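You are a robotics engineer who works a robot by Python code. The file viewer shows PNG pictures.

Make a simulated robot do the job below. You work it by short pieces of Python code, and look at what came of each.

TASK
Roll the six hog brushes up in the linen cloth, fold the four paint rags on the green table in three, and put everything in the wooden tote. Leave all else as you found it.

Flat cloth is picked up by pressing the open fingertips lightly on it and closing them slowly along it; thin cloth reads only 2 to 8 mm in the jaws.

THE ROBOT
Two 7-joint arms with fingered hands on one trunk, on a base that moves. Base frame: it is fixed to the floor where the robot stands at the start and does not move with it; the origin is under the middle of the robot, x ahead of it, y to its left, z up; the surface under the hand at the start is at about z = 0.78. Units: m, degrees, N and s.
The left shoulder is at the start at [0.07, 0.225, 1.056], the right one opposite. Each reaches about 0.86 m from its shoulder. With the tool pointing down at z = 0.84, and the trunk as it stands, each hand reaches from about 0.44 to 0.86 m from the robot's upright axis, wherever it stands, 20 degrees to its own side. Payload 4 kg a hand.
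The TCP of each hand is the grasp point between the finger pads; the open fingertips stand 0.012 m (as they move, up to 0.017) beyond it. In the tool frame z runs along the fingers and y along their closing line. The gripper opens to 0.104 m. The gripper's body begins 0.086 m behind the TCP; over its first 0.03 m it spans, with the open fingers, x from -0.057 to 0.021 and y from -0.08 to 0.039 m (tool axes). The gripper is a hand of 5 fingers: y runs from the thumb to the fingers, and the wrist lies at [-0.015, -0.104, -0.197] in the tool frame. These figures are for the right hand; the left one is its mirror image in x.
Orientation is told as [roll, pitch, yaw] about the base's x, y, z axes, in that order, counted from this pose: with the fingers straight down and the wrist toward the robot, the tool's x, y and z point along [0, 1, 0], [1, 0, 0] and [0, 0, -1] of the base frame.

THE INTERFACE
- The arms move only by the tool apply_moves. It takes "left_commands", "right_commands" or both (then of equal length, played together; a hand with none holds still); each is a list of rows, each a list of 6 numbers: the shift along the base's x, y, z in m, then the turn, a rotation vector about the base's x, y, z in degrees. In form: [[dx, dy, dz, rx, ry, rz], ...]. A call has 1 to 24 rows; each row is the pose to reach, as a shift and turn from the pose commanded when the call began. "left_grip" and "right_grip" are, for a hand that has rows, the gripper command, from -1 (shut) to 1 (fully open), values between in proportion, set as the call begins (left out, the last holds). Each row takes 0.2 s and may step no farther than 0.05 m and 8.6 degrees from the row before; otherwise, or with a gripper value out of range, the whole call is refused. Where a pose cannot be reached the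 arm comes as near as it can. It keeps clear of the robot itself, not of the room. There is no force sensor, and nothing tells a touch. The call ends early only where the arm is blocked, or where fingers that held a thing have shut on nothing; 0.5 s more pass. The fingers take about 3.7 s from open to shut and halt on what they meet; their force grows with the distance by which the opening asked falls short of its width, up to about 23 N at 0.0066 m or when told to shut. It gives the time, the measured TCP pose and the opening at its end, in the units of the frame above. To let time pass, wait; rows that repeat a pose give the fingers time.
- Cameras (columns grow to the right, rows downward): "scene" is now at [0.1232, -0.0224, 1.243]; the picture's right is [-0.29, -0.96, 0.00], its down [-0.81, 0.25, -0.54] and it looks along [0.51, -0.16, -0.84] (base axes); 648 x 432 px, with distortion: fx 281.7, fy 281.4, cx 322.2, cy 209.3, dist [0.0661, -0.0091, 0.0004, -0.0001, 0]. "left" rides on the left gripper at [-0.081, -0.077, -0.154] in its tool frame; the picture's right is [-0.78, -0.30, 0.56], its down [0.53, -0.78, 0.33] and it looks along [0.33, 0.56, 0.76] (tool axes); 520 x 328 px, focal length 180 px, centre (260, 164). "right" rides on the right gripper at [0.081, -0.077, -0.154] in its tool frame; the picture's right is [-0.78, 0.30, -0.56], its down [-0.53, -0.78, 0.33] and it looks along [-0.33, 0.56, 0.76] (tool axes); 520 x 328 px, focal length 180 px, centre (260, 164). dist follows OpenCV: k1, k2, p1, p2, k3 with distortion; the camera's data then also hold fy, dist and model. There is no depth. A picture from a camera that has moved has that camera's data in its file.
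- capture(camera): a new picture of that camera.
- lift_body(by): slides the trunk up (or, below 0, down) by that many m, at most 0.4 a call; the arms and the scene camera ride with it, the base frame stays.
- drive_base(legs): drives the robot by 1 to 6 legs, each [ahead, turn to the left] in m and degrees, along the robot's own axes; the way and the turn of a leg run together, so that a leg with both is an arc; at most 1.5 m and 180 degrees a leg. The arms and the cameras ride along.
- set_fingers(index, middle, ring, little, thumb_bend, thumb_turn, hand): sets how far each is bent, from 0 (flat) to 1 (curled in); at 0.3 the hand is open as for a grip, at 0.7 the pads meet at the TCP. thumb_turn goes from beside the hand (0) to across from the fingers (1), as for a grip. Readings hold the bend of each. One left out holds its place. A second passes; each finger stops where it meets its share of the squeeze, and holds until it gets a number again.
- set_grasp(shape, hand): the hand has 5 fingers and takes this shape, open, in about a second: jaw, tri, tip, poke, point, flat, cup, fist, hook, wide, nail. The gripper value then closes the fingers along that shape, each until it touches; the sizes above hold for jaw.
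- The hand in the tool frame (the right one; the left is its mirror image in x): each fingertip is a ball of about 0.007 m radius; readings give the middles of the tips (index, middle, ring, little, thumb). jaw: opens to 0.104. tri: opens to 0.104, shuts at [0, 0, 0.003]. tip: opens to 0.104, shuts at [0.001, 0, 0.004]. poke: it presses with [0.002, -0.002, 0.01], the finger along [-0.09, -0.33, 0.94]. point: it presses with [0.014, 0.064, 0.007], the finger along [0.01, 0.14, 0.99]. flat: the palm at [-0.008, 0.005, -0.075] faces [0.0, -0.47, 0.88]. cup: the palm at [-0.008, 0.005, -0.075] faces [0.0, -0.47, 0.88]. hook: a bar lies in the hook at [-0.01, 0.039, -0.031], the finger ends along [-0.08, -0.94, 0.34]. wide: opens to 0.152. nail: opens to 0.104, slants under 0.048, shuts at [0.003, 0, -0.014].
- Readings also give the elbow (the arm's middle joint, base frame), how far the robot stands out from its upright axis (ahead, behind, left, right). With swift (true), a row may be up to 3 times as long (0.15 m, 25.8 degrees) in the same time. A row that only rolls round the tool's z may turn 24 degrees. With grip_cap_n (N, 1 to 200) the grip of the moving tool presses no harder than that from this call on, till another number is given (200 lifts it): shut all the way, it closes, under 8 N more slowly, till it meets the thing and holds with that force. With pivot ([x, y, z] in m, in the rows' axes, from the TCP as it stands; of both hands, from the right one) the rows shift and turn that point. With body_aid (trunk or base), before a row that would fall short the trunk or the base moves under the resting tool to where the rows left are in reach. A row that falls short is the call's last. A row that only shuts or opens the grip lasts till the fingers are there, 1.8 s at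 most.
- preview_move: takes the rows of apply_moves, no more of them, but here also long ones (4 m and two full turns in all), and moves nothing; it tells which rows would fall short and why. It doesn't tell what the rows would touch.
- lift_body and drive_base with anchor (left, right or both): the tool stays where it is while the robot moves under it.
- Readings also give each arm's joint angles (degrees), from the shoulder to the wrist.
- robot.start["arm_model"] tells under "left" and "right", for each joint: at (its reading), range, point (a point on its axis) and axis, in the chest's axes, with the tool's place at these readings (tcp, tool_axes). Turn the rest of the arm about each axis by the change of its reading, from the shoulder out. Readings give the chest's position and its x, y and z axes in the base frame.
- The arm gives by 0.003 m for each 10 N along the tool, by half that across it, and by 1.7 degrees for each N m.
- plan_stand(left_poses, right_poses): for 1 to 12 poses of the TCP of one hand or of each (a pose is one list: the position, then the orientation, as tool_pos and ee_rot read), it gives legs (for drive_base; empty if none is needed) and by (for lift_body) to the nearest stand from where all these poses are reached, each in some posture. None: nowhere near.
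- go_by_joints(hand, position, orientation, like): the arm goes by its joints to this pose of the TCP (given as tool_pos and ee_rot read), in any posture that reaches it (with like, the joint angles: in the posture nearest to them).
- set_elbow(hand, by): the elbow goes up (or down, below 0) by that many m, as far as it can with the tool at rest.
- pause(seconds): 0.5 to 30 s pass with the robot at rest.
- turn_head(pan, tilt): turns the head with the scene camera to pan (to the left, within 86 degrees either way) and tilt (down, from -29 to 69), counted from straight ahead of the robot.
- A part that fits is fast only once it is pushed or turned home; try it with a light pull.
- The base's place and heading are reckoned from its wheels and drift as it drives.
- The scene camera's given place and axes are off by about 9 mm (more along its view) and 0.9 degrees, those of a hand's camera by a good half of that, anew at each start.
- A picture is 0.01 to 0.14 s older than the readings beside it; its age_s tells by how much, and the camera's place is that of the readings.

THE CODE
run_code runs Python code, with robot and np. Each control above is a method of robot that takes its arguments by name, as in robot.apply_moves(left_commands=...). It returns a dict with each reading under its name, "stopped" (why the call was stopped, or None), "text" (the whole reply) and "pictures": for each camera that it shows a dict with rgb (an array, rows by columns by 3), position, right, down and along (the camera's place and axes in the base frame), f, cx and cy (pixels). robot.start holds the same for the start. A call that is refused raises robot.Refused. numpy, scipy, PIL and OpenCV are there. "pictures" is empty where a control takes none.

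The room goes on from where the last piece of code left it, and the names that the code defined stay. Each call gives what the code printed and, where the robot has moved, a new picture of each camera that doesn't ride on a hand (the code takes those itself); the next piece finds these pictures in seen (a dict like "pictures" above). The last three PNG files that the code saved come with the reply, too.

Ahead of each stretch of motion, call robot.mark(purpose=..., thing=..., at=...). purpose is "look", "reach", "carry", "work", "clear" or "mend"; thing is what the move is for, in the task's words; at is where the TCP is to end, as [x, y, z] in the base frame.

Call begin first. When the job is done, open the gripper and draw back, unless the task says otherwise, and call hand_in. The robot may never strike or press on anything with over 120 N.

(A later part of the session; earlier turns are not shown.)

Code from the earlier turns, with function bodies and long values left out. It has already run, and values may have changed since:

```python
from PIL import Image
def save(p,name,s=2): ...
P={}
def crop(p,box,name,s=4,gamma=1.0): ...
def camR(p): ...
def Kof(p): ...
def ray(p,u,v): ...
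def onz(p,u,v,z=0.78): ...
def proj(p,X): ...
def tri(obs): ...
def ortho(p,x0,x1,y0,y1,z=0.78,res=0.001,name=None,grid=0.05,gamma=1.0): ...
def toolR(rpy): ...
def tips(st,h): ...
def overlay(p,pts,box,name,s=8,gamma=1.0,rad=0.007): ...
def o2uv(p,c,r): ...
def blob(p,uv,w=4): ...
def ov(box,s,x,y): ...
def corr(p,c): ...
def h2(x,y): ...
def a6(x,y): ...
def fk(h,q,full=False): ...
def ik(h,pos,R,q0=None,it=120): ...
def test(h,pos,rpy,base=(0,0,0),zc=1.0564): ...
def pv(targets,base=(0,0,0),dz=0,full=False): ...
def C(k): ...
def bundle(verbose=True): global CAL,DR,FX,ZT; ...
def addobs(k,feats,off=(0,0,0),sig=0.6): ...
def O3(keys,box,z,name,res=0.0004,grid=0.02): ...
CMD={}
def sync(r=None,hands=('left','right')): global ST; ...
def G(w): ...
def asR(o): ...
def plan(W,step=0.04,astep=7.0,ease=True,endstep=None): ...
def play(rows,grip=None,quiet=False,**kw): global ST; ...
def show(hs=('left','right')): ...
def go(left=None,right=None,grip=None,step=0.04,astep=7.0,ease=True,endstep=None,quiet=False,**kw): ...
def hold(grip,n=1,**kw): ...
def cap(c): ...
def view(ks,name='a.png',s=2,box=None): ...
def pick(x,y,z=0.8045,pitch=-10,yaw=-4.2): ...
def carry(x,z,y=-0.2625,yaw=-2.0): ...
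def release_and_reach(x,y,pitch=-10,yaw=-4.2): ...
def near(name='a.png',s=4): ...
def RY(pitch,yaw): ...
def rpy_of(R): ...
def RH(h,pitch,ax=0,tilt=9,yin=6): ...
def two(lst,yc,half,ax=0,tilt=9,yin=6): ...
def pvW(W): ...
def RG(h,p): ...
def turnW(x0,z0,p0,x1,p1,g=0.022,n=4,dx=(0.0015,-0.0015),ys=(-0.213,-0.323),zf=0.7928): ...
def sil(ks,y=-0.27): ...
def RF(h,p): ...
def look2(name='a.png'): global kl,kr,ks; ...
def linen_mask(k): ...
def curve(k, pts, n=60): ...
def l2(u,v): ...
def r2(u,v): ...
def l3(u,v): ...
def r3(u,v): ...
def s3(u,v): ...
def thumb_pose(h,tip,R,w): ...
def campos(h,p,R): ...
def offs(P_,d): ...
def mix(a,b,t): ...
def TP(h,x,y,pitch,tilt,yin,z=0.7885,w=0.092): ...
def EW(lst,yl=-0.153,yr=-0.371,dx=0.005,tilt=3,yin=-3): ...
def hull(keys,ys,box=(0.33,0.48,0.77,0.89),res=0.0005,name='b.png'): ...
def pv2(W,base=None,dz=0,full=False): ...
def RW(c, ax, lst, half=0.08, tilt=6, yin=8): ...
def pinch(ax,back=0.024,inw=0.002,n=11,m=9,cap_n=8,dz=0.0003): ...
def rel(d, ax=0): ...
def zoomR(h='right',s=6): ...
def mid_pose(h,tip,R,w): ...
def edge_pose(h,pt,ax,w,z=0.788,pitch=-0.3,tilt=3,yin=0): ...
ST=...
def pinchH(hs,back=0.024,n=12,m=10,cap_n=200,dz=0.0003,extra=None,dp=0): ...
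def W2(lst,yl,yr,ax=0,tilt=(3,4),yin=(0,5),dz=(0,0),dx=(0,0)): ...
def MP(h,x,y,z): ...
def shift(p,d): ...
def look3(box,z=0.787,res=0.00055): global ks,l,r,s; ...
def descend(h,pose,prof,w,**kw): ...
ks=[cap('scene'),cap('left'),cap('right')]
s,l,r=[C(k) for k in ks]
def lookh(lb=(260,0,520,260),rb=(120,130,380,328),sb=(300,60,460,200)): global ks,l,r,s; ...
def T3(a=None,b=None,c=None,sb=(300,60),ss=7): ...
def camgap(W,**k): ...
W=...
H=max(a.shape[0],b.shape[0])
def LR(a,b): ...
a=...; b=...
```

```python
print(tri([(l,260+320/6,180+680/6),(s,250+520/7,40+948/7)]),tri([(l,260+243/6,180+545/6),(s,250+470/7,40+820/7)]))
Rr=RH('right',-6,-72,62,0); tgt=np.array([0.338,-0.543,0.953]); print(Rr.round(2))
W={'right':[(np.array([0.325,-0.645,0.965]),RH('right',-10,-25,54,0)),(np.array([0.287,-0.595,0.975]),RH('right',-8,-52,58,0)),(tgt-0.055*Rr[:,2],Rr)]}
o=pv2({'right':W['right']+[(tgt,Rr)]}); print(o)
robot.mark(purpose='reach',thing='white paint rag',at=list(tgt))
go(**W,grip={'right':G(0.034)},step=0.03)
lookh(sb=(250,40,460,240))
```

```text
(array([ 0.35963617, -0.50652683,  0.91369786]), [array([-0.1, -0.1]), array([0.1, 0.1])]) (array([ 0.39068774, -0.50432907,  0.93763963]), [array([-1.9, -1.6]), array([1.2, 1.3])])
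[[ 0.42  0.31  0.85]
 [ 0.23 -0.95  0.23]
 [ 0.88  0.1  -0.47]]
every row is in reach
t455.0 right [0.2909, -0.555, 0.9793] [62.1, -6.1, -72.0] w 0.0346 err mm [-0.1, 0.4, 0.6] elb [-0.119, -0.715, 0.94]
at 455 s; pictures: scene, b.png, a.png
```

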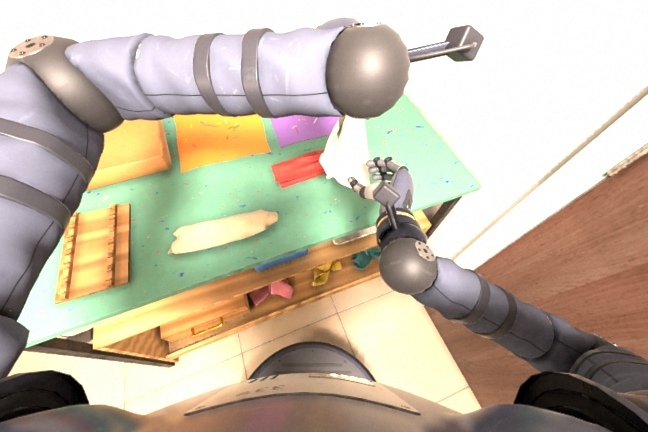

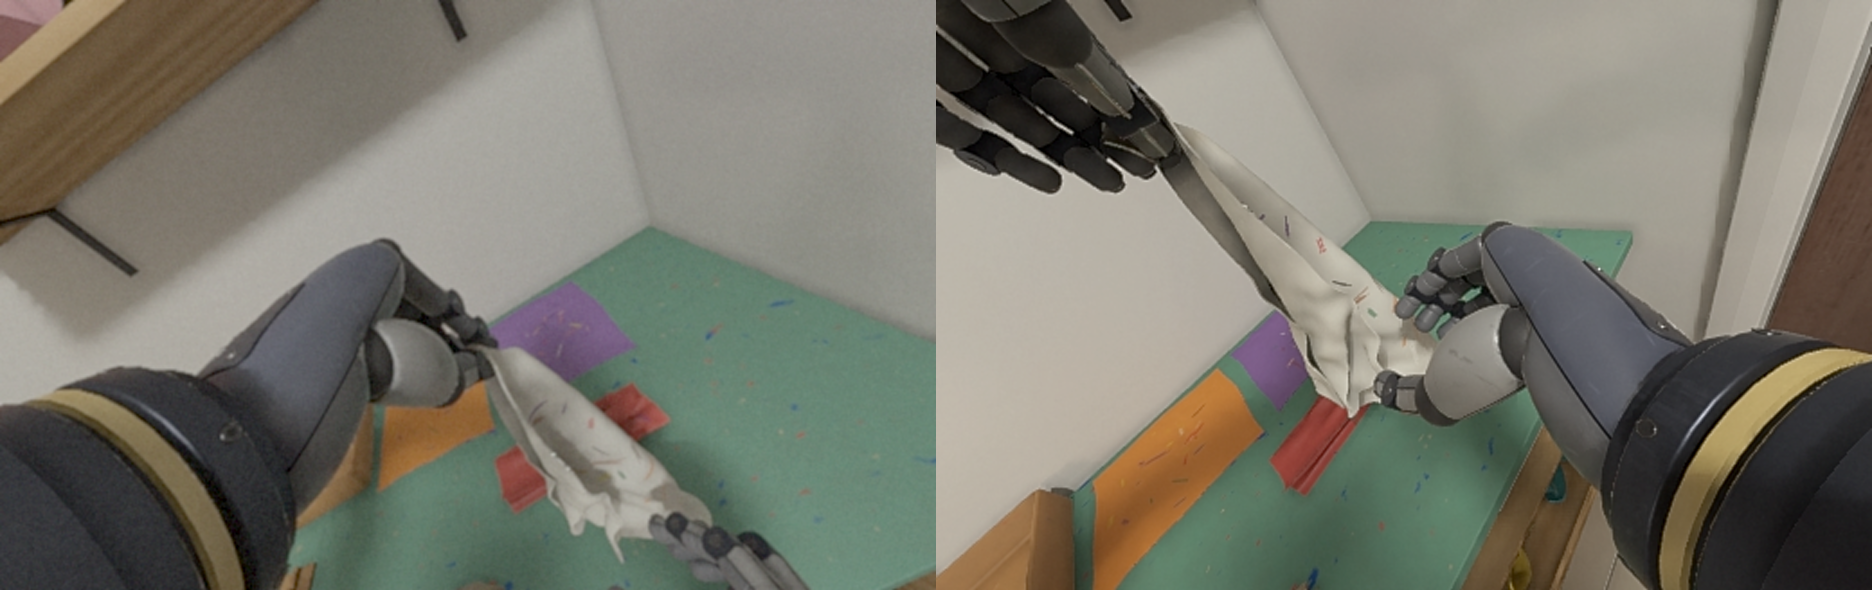

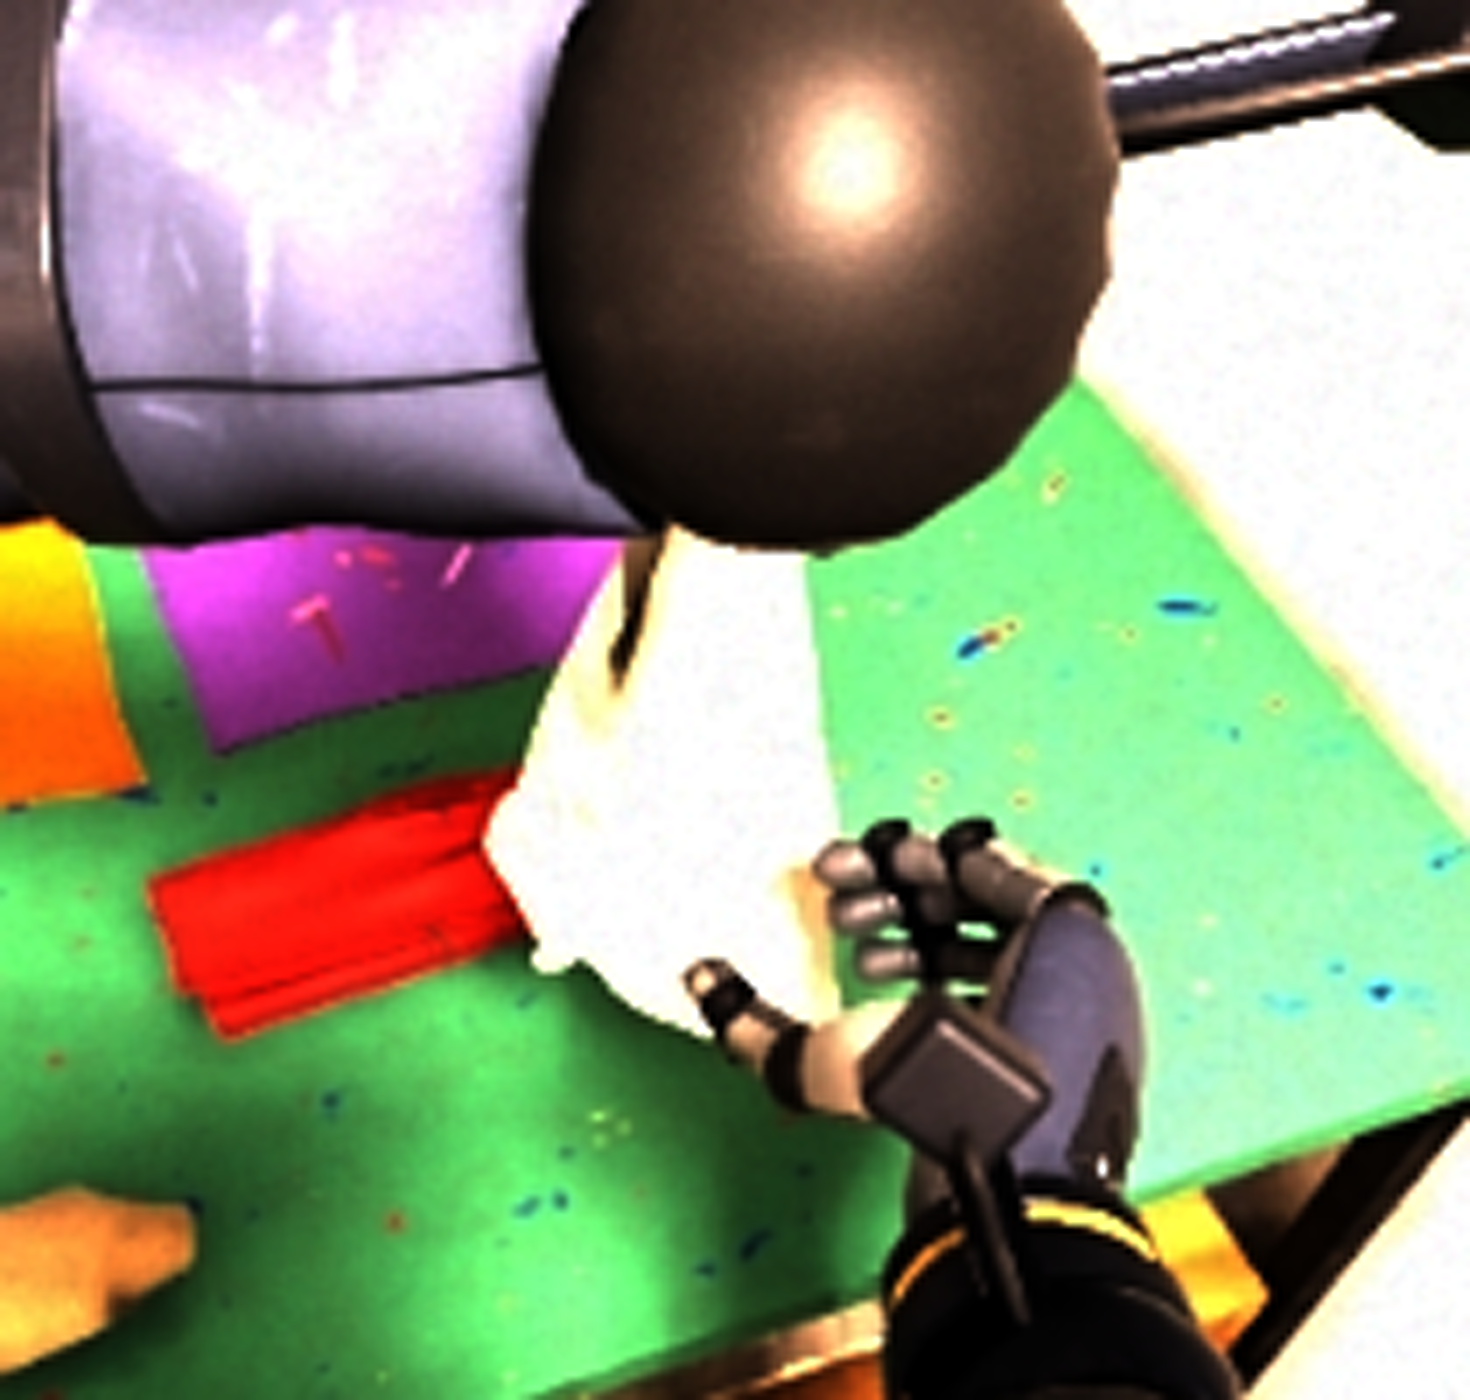

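```python
old=ks
ks=[cap('scene'),cap('left'),cap('right')]; s,l,r=[C(k) for k in ks]
a=overlay(P[ks[1]],[],(280,220,400,328),None,8,0.8); b=overlay(P[ks[2]],[],(180,140,290,250),None,8,1.1)
H=max(a.shape[0],b.shape[0]); Image.fromarray(np.hstack([np.pad(i,((0,H-i.shape[0]),(0,0),(0,0))) for i in (a,b)])).save('a.png')
a=overlay(P[old[1]],[],(280,220,400,328),None,8,0.8); b=overlay(P[old[2]],[],(180,140,290,250),None,8,1.1)
H=max(a.shape[0],b.shape[0]); Image.fromarray(np.hstack([np.pad(i,((0,H-i.shape[0]),(0,0),(0,0))) for i in (a,b)])).save('b.png')
```

```text
at 455 s; pictures: a.png, b.png
```

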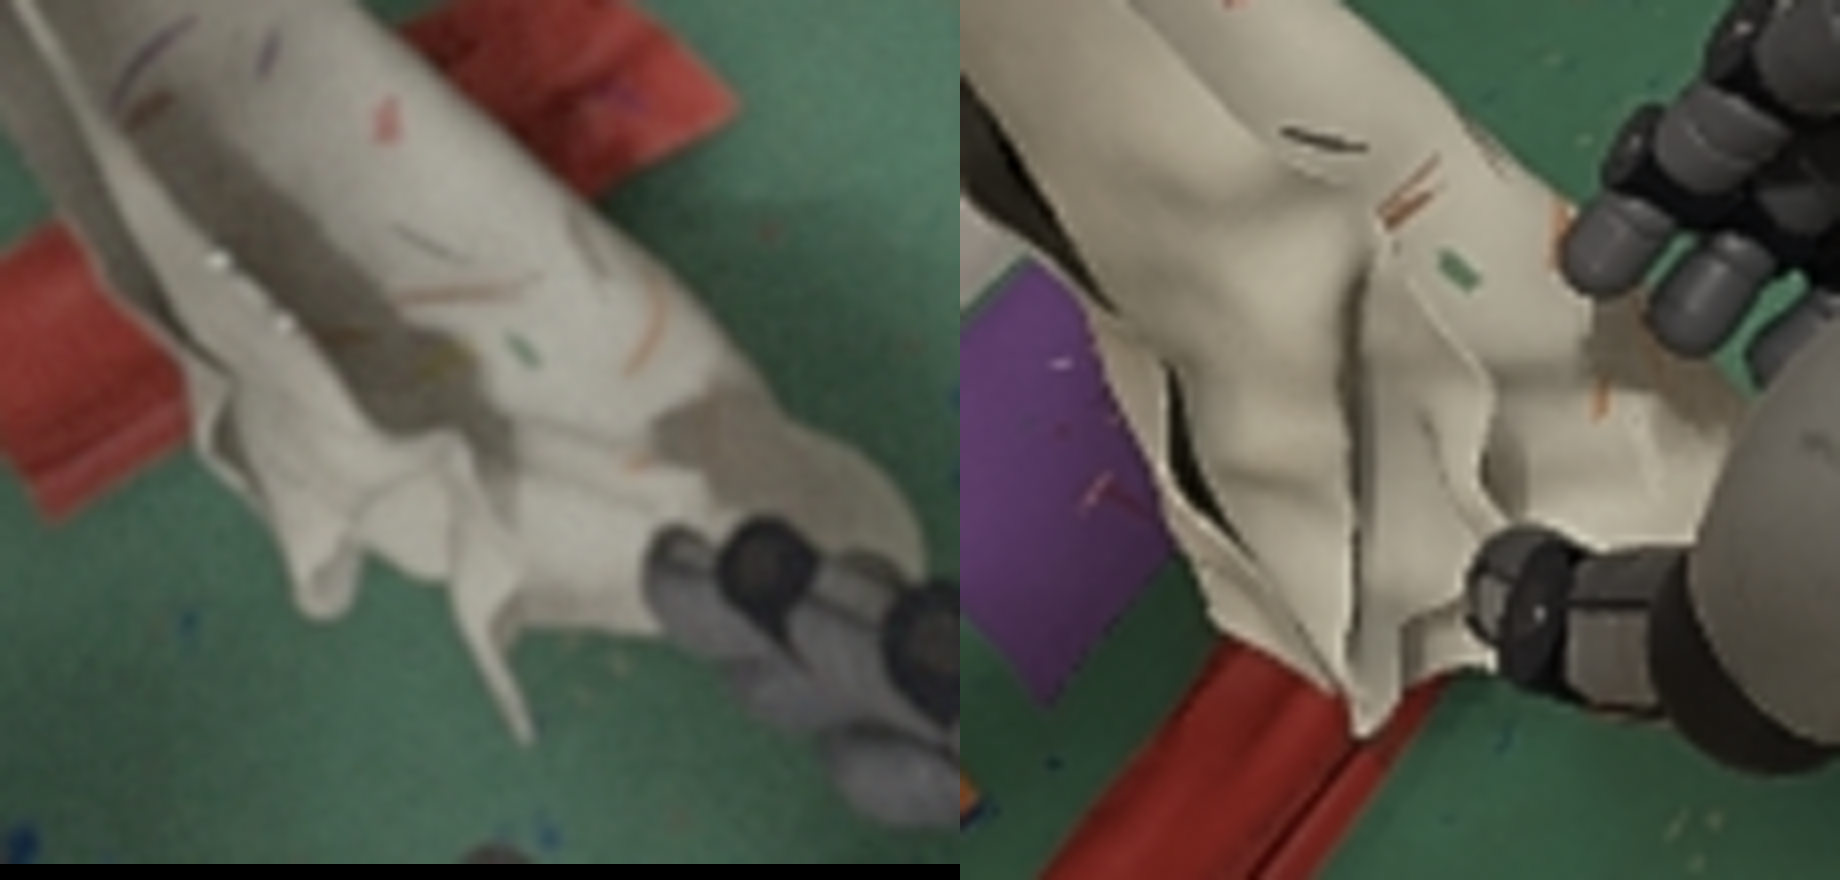

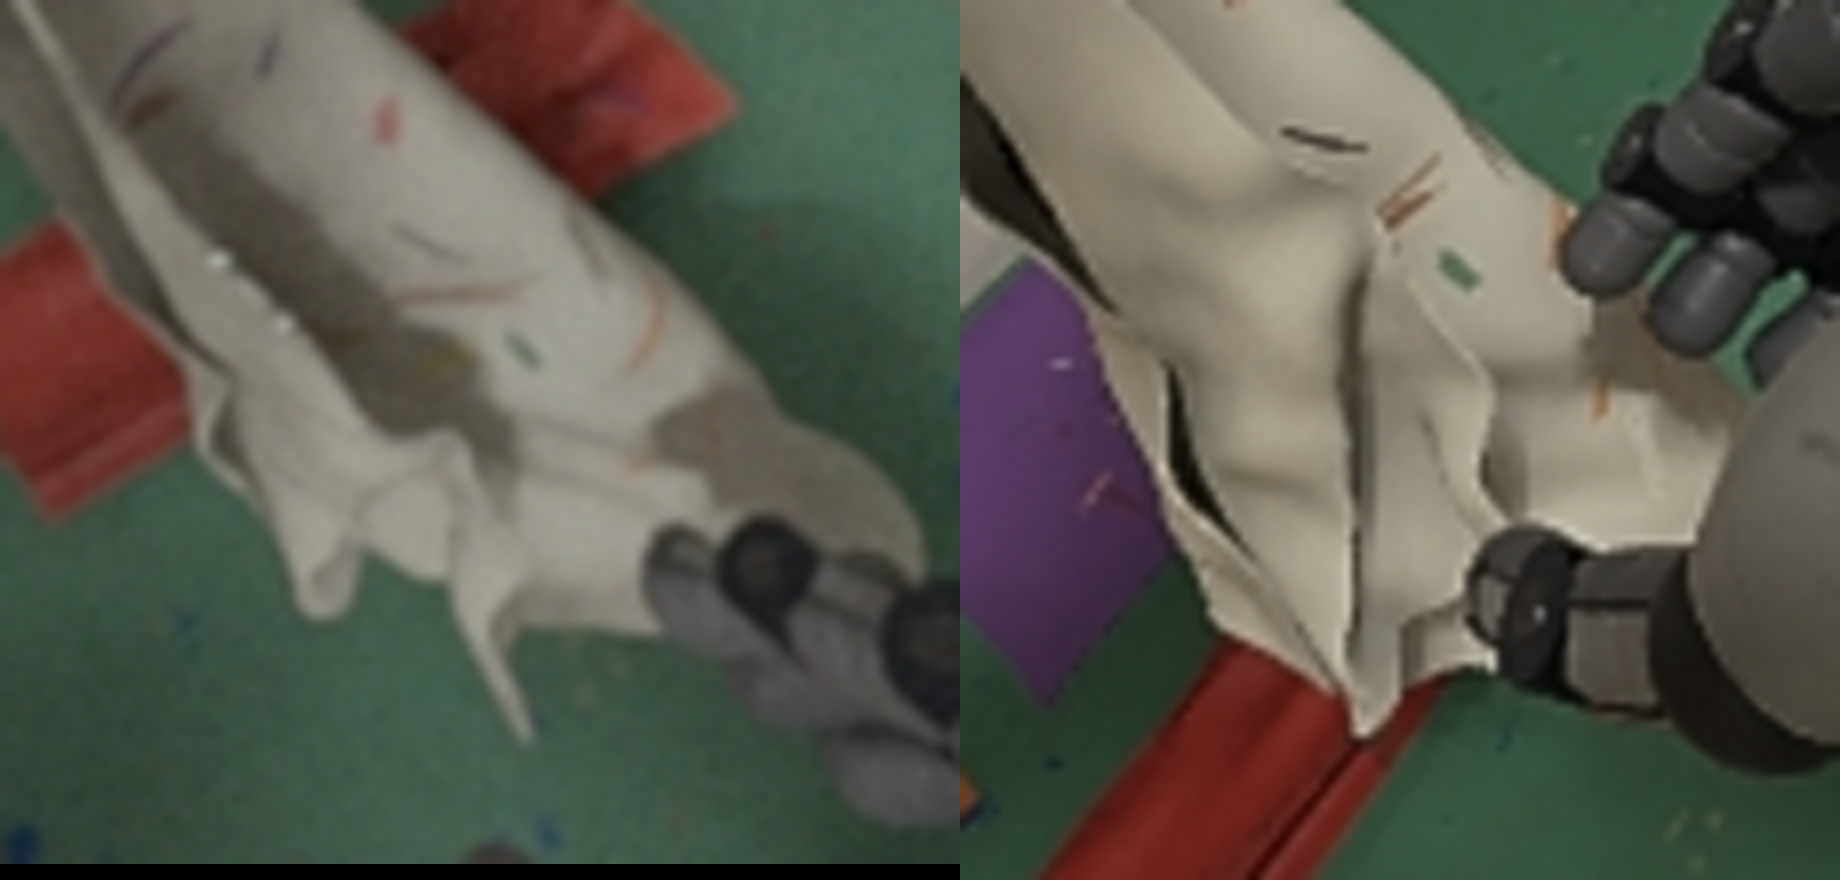

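```python
def LR(a,b): 
    X,e=tri([(l,280+a[0]/8-0.44,220+a[1]/8-0.44),(r,180+(b[0]-960)/8-0.44,140+b[1]/8-0.44)]); return X.round(3),e
print('A',onz(l,280+530/8-0.44,220+745/8-0.44,0.939).round(3))
for n,a,b in [('k2',(455,435),(1385,245)),('kink',(460,590),(1490,385)),('kink2',(480,640),(1490,510)),('tube',(325,612),(1365,735)),('notch',(362,540),(1402,625))]: print(n,*LR(a,b))
print(tips(ST,'right').round(3))
```

```text
A [ 0.313 -0.54   0.939]
k2 [ 0.328 -0.56   1.001] [array([1.8, 0.3]), array([-1.6,  0.5])]
kink [ 0.315 -0.551  0.983] [array([5.5, 1.6]), array([-5.1,  1.4])]
kink2 [ 0.319 -0.545  0.959] [array([1.8, 0.4]), array([-1.6,  0.6])]
tube [ 0.352 -0.514  0.914] [array([-0.3, -0. ]), array([ 0.3, -0.2])]
notch [ 0.355 -0.53   0.923] [array([1.2, 0.2]), array([-1.2,  0.4])]
[[ 0.304 -0.576  0.985]
 [ 0.297 -0.579  0.97 ]
 [ 0.288 -0.586  0.957]
 [ 0.271 -0.593  0.95 ]
 [ 0.286 -0.531  0.975]]
at 455 s; pictures: none, as the robot has not moved
```

```python
tgt=np.array([0.333,-0.549,0.954])
go(right=[(tgt-0.025*Rr[:,2]+[0,0.003,0],Rr),(tgt,Rr)],step=0.015,endstep=0.006)
def pair(lb,rb,sc=8,name='a.png',gl=0.8,gr=1.0):
    global ks,s,l,r
    ks=[cap('scene'),cap('left'),cap('right')]; s,l,r=[C(k) for k in ks]
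    a=overlay(P[ks[1]],[],lb,None,sc,gl); b=overlay(P[ks[2]],[],rb,None,sc,gr)
    H=max(a.shape[0],b.shape[0]); Image.fromarray(np.hstack([np.pad(i,((0,H-i.shape[0]),(0,0),(0,0))) for i in (a,b)])).save(name)
pair((280,220,400,328),(190,150,300,260))
```

```text
t456.4 right [0.3333, -0.5487, 0.9543] [62.2, -6.1, -71.9] w 0.0346 err mm [0.3, 0.3, 0.3] elb [-0.092, -0.7, 0.931]
at 457 s; pictures: scene, a.png
```

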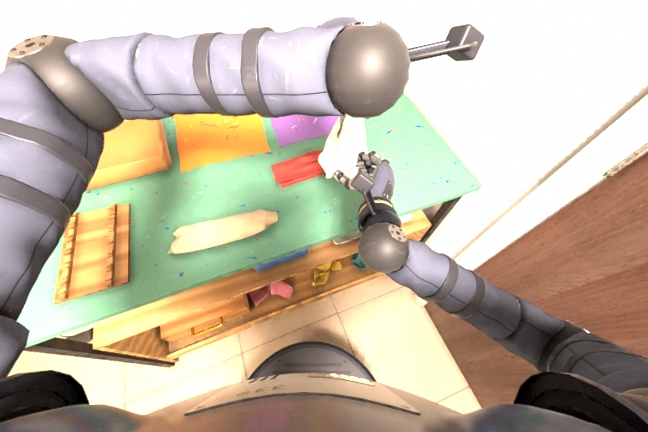

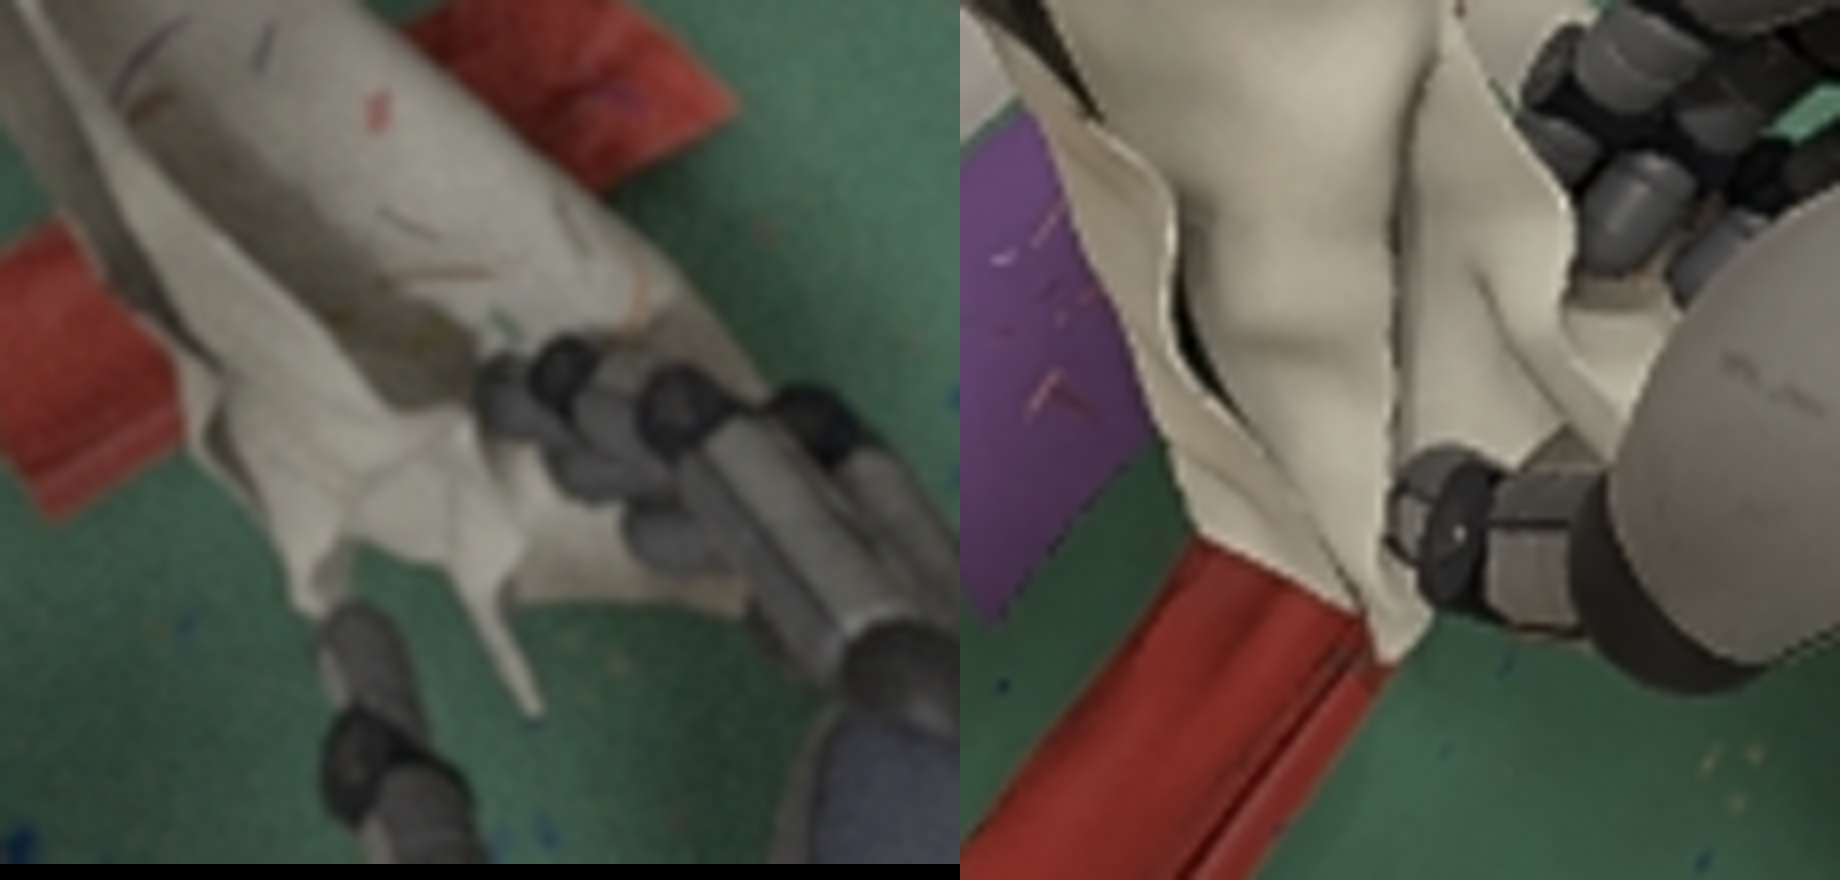

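```python
hold({'right':-1},1,grip_cap_n=200)
print(ST['right_bend'],np.array(ST['right_fingertips']))
pair((280,220,400,328),(190,150,300,260))
W={'right':[(np.array([0.335,-0.585,0.975]),RH('right',-8,-52,50,0)),(np.array([0.36,-0.63,1.01]),RH('right',-14,-25,28,0)),(np.array([0.41,-0.652,1.035]),RH('right',-20,0,5,0))],
   'left':[(np.array([0.375,-0.525,1.115]),RH('left',-25,-7,9,0)),(np.array([0.39,-0.49,1.08]),RH('left',-23,-4,6,0)),(np.array([0.41,-0.457,1.035]),RH('left',-20,0,3,0))]}
print(camgap(W)); o=pv2(W); print(o)
```

```text
STOPPED stopped in row 1 (right hand): the arm was blocked; the commanded pose is now the measured one
t461.5 right [0.3325, -0.5494, 0.9548] [62.2, -6.1, -72.0] w 0.0 err mm [0.0, 0.0, 0.0] elb [-0.093, -0.701, 0.931]
[0.69, 0.7, 0.72, 0.72, 0.7, 1.0] [[ 0.0085  0.0049  0.0054]
 [-0.0118  0.0052  0.0056]
 [-0.0288 -0.0002  0.0011]
 [-0.0433  0.0021 -0.0122]
 [-0.0017 -0.0001  0.0032]]
[[0.161 0.142 0.123 0.106 0.09  0.076 0.064 0.056 0.051 0.05  0.05  0.052
  0.054 0.055]
 [0.171 0.166 0.161 0.157 0.154 0.152 0.153 0.157 0.162 0.169 0.177 0.185
  0.191 0.195]]
every row is in reach
at 463 s; pictures: scene, a.png
```

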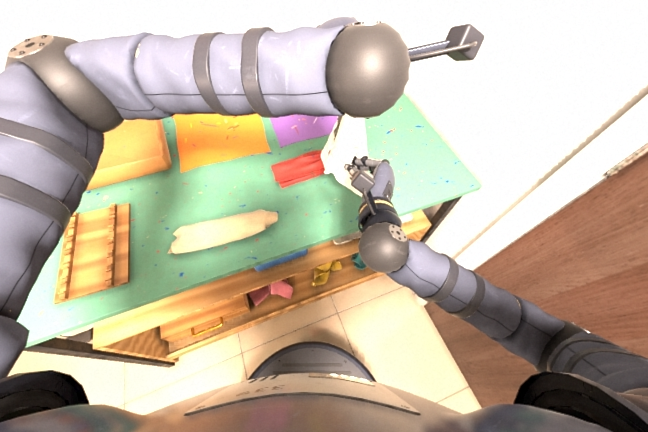

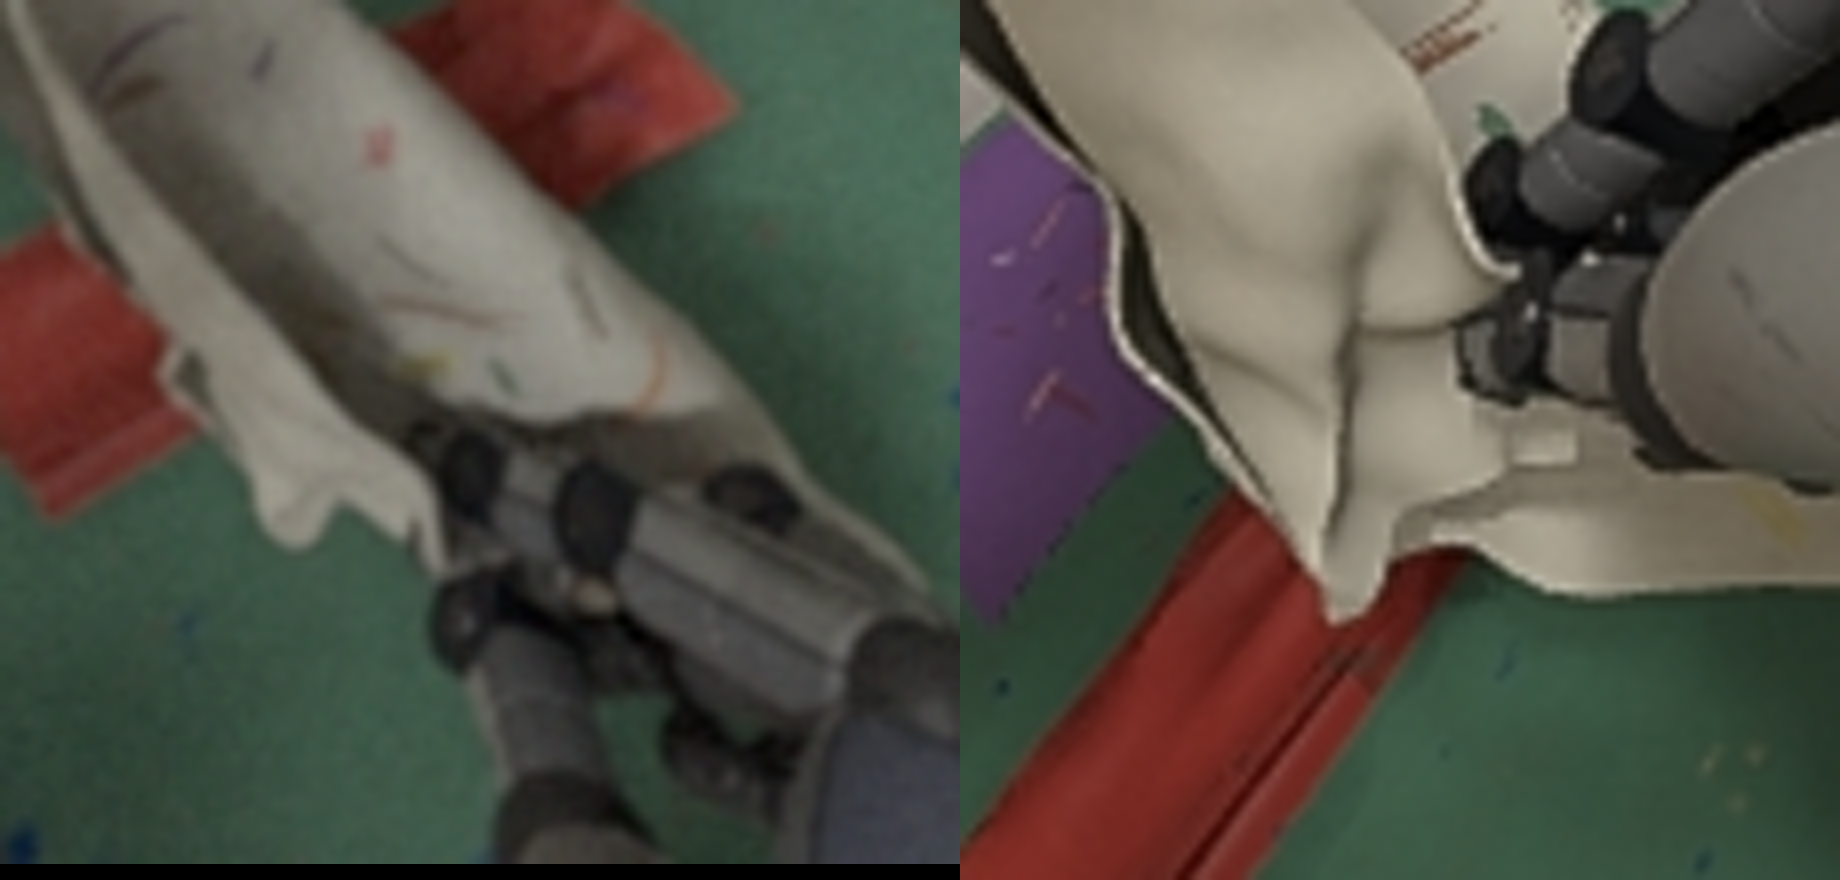

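```python
print(ST['text']); view(ks[1:],'b.png',1.8)
```

```text
time: 461.5
left_tool_pos: [0.3694, -0.5399, 1.1252]
left_ee_rot: [-10.0, -25.0, -8.0]
left_grip_width: 0.0
left_shape: jaw
left_bend: [0.68, 0.72, 0.72, 0.72, 0.7, 1.0]
left_fingertips: [[-0.0065, 0.0053, 0.0048], [0.0116, -0.0016, 0.0028], [0.027, -0.001, 0.0008], [0.043, 0.0015, -0.0121], [0.0005, -0.0053, 0.0034]]
left_joint angles: [86.8, 8.7, -78.6, 111.3, 26.1, -111.3, 98.1]
left_elbow: [0.361, -0.207, 1.194]
right_tool_pos: [0.3325, -0.5494, 0.9548]
right_ee_rot: [62.2, -6.1, -72.0]
right_grip_width: 0.0
right_shape: jaw
right_bend: [0.69, 0.7, 0.72, 0.72, 0.7, 1.0]
right_fingertips: [[0.0085, 0.0049, 0.0054], [-0.0118, 0.0052, 0.0056], [-0.0288, -0.0002, 0.0011], [-0.0433, 0.0021, -0.0122], [-0.0017, -0.0001, 0.0032]]
right_joint angles: [18.0, 29.9, -55.5, 128.3, -31.7, -77.6, 131.4]
right_elbow: [-0.093, -0.701, 0.931]
right joints allow a turn about the tool's z of: [90.0, -200.0]
trunk travel left (down, up): [-0.703, 0.237]
robot x, y, heading: [-0.1061, -0.289, -22.8]
stands out: [0.56, 0.27, 0.32, 0.45]
chest position: [-0.1058, -0.2885, 1.2079]
chest axes: [[0.9219, -0.3874, 0.0], [0.3874, 0.9219, 0.0001], [0.0, -0.0001, 1.0]]
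head pan, tilt: [0.1, 58.1]
stopped in row 1 (right hand): the arm was blocked; the commanded pose is now the measured one
at 463 s; pictures: b.png
```

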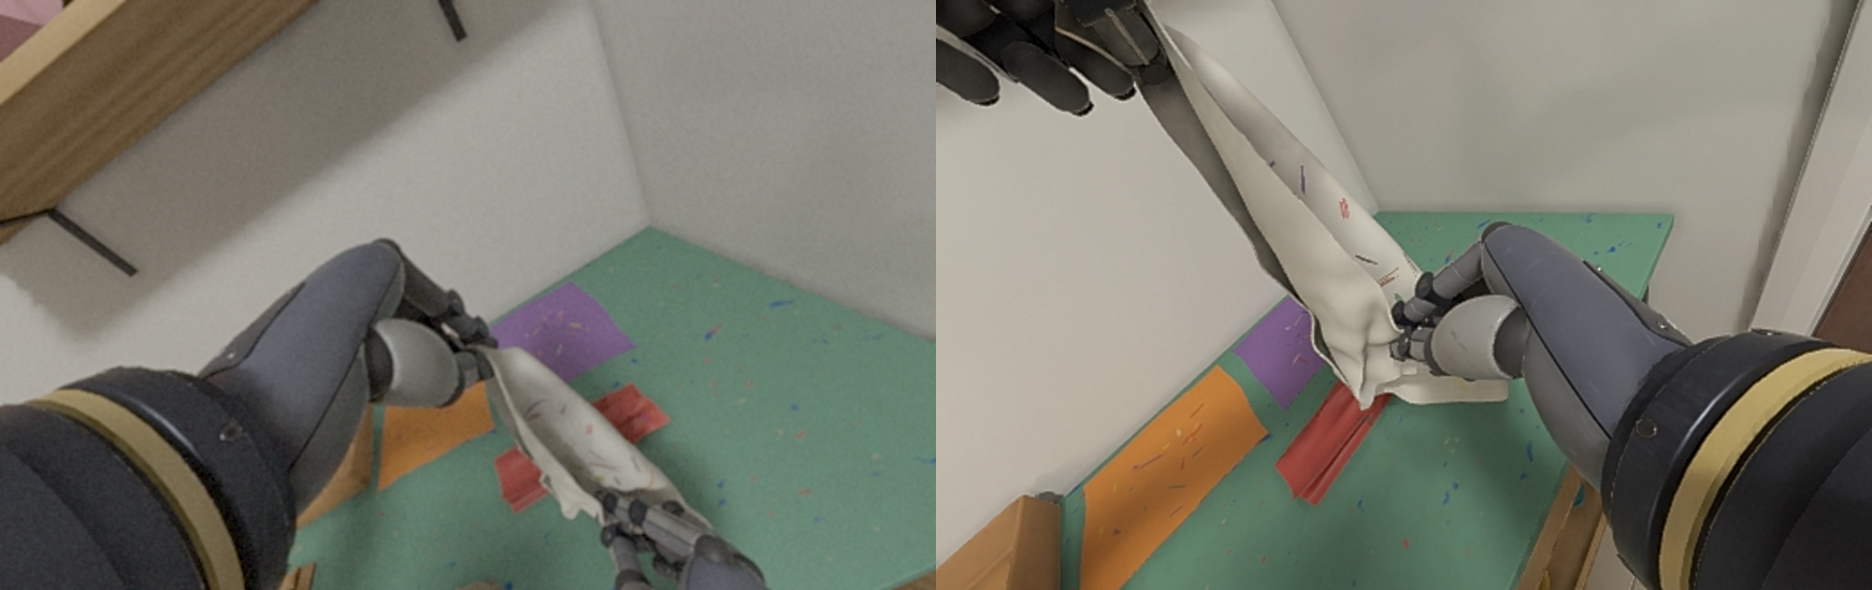

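```python
W={'right':[(np.array([0.335,-0.585,0.975]),RH('right',-8,-52,52,0)),(np.array([0.36,-0.63,1.01]),RH('right',-14,-25,32,0)),(np.array([0.41,-0.647,1.035]),RH('right',-20,0,8,0))],
   'left':[(np.array([0.375,-0.525,1.115]),RH('left',-25,-7,10,0)),(np.array([0.39,-0.49,1.08]),RH('left',-23,-4,8,0)),(np.array([0.41,-0.462,1.035]),RH('left',-20,0,6,0))]}
print(camgap(W))
robot.mark(purpose='work',thing='white paint rag',at=[0.41,-0.647,1.035])
go(**W,step=0.025,astep=6)
lookh(sb=(250,40,460,240))
```

```text
[[0.162 0.143 0.124 0.108 0.093 0.082 0.074 0.069 0.066 0.064 0.063 0.063
  0.062 0.062]
 [0.171 0.166 0.161 0.156 0.154 0.153 0.154 0.158 0.162 0.167 0.173 0.178
  0.182 0.185]]
t466.5 left [0.4097, -0.4623, 1.0345] [-6.1, -20.0, -0.1] w 0.0 err mm [-0.3, -0.3, -0.5] elb [0.374, -0.143, 1.193]
t466.5 right [0.41, -0.6463, 1.0347] [8.1, -19.7, -0.1] w 0.0 err mm [0.0, 0.7, -0.3] elb [-0.027, -0.828, 1.136]
at 467 s; pictures: scene, b.png, a.png
```

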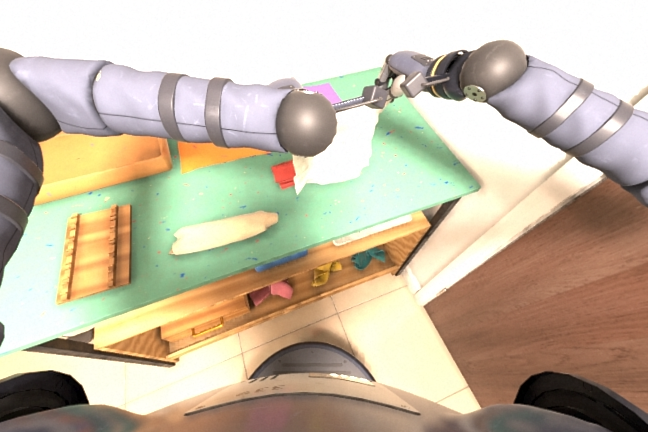

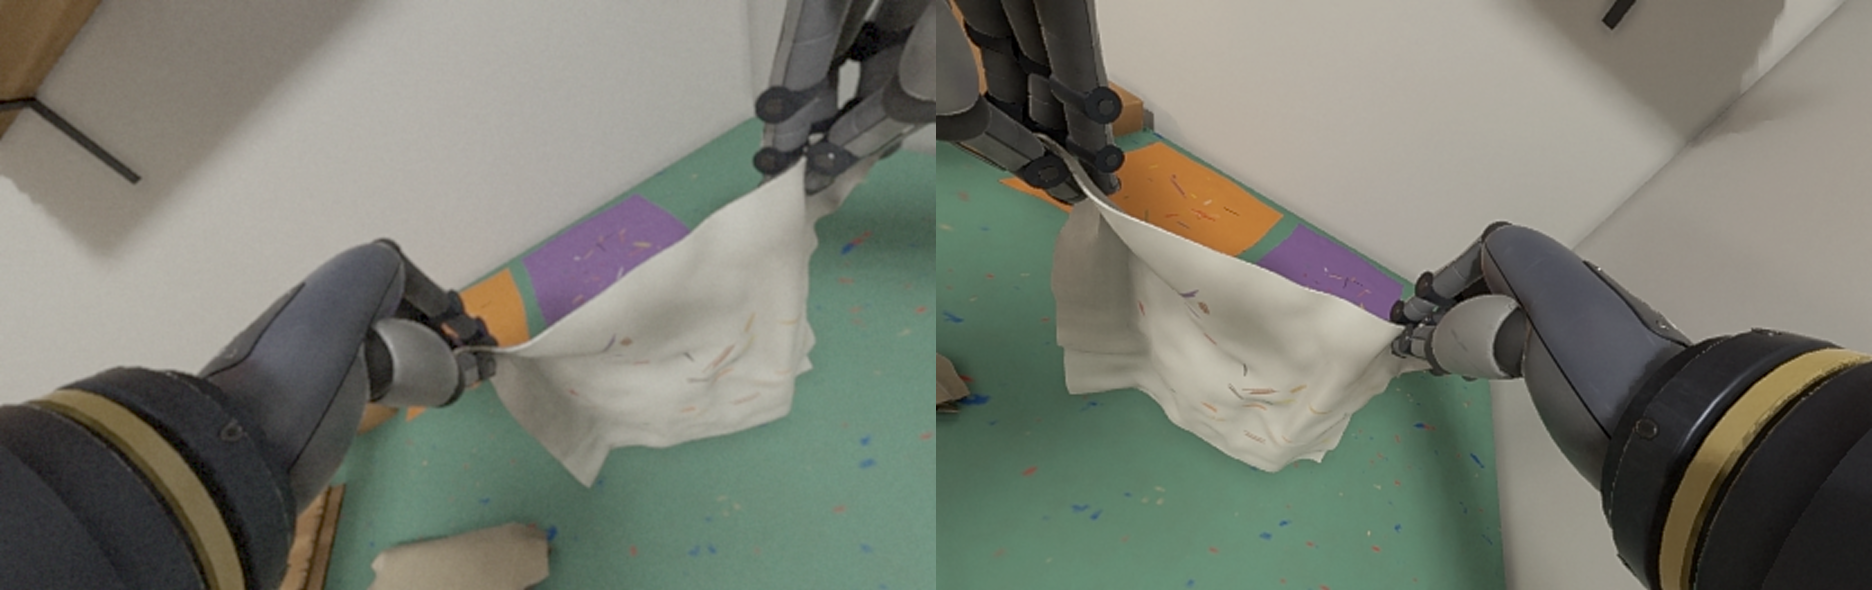

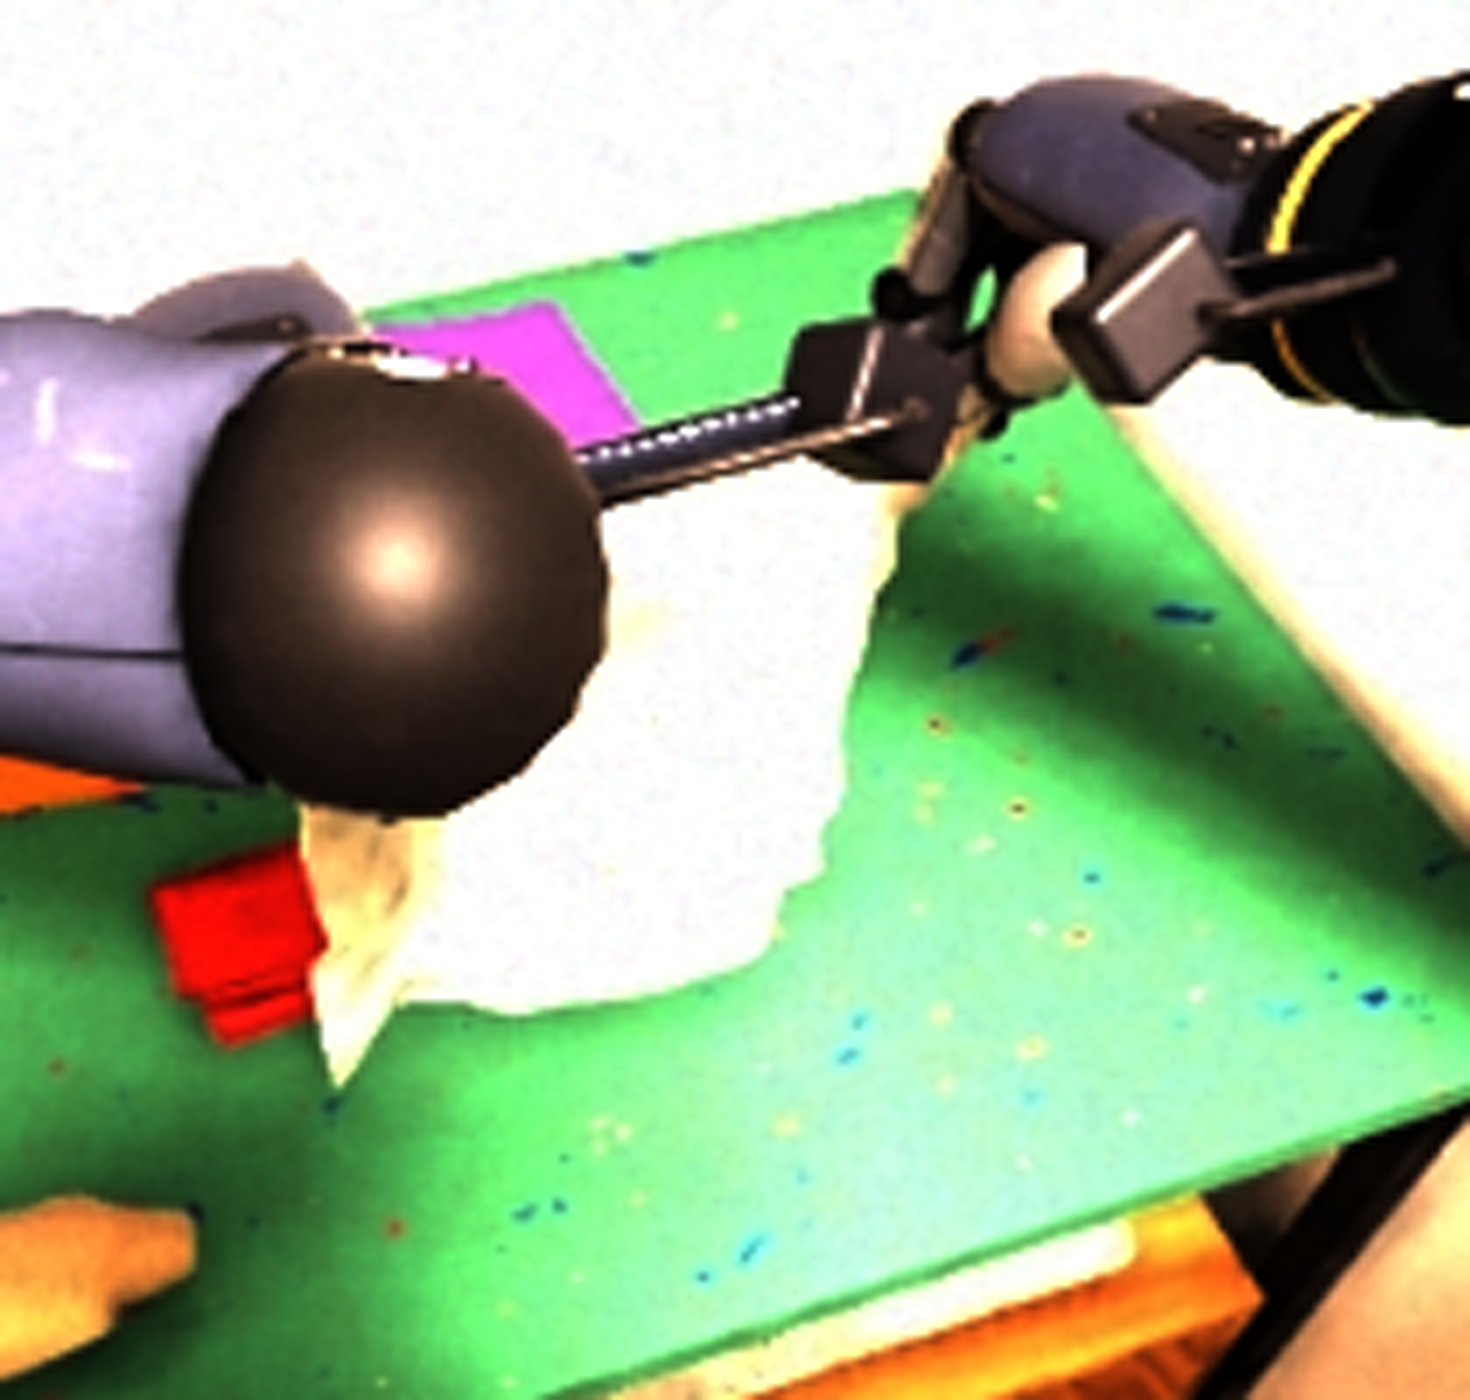

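```python
ks=[cap('scene'),cap('left'),cap('right')]; s,l,r=[C(k) for k in ks]
a=overlay(P[ks[1]],[],(240,70,500,290),'a.png',5,0.8); b=overlay(P[ks[2]],[],(40,60,300,280),'b.png',5,1.0)
def LR(a,b): 
    X,e=tri([(l,240+a[0]/5-0.4,70+a[1]/5-0.4),(r,40+b[0]/5-0.4,60+b[1]/5-0.4)]); return X.round(3),e
print('BL',T3((588,486),(1068,393),(338,1088),(250,40)))
print('BR',T3((812,368),(1321,462),(820,875),(250,40)))
print('Bm',T3((788,412),(1275,472),(765,955),(250,40)))
print('Bl2',T3((610,450),(1140,390),(400,1000),(250,40)))
```

```text
BL (array([ 0.401, -0.452,  0.821]), [array([0.8, 1.1]), array([0. , 1.4]), array([-1.1, -1.1])])
BR (array([ 0.436, -0.675,  0.8  ]), [array([-0.5, -0.7]), array([-0.6, -0.7]), array([0.8, 0.4])])
Bm (array([ 0.41 , -0.634,  0.799]), [array([ 0.4, -0.5]), array([-0.4,  0.2]), array([-0.2,  0.1])])
Bl2 (array([ 0.426, -0.487,  0.82 ]), [array([ 1.6, -1. ]), array([-1.6, -0.6]), array([-0.3,  0.3])])
at 468 s; pictures: a.png, b.png
```

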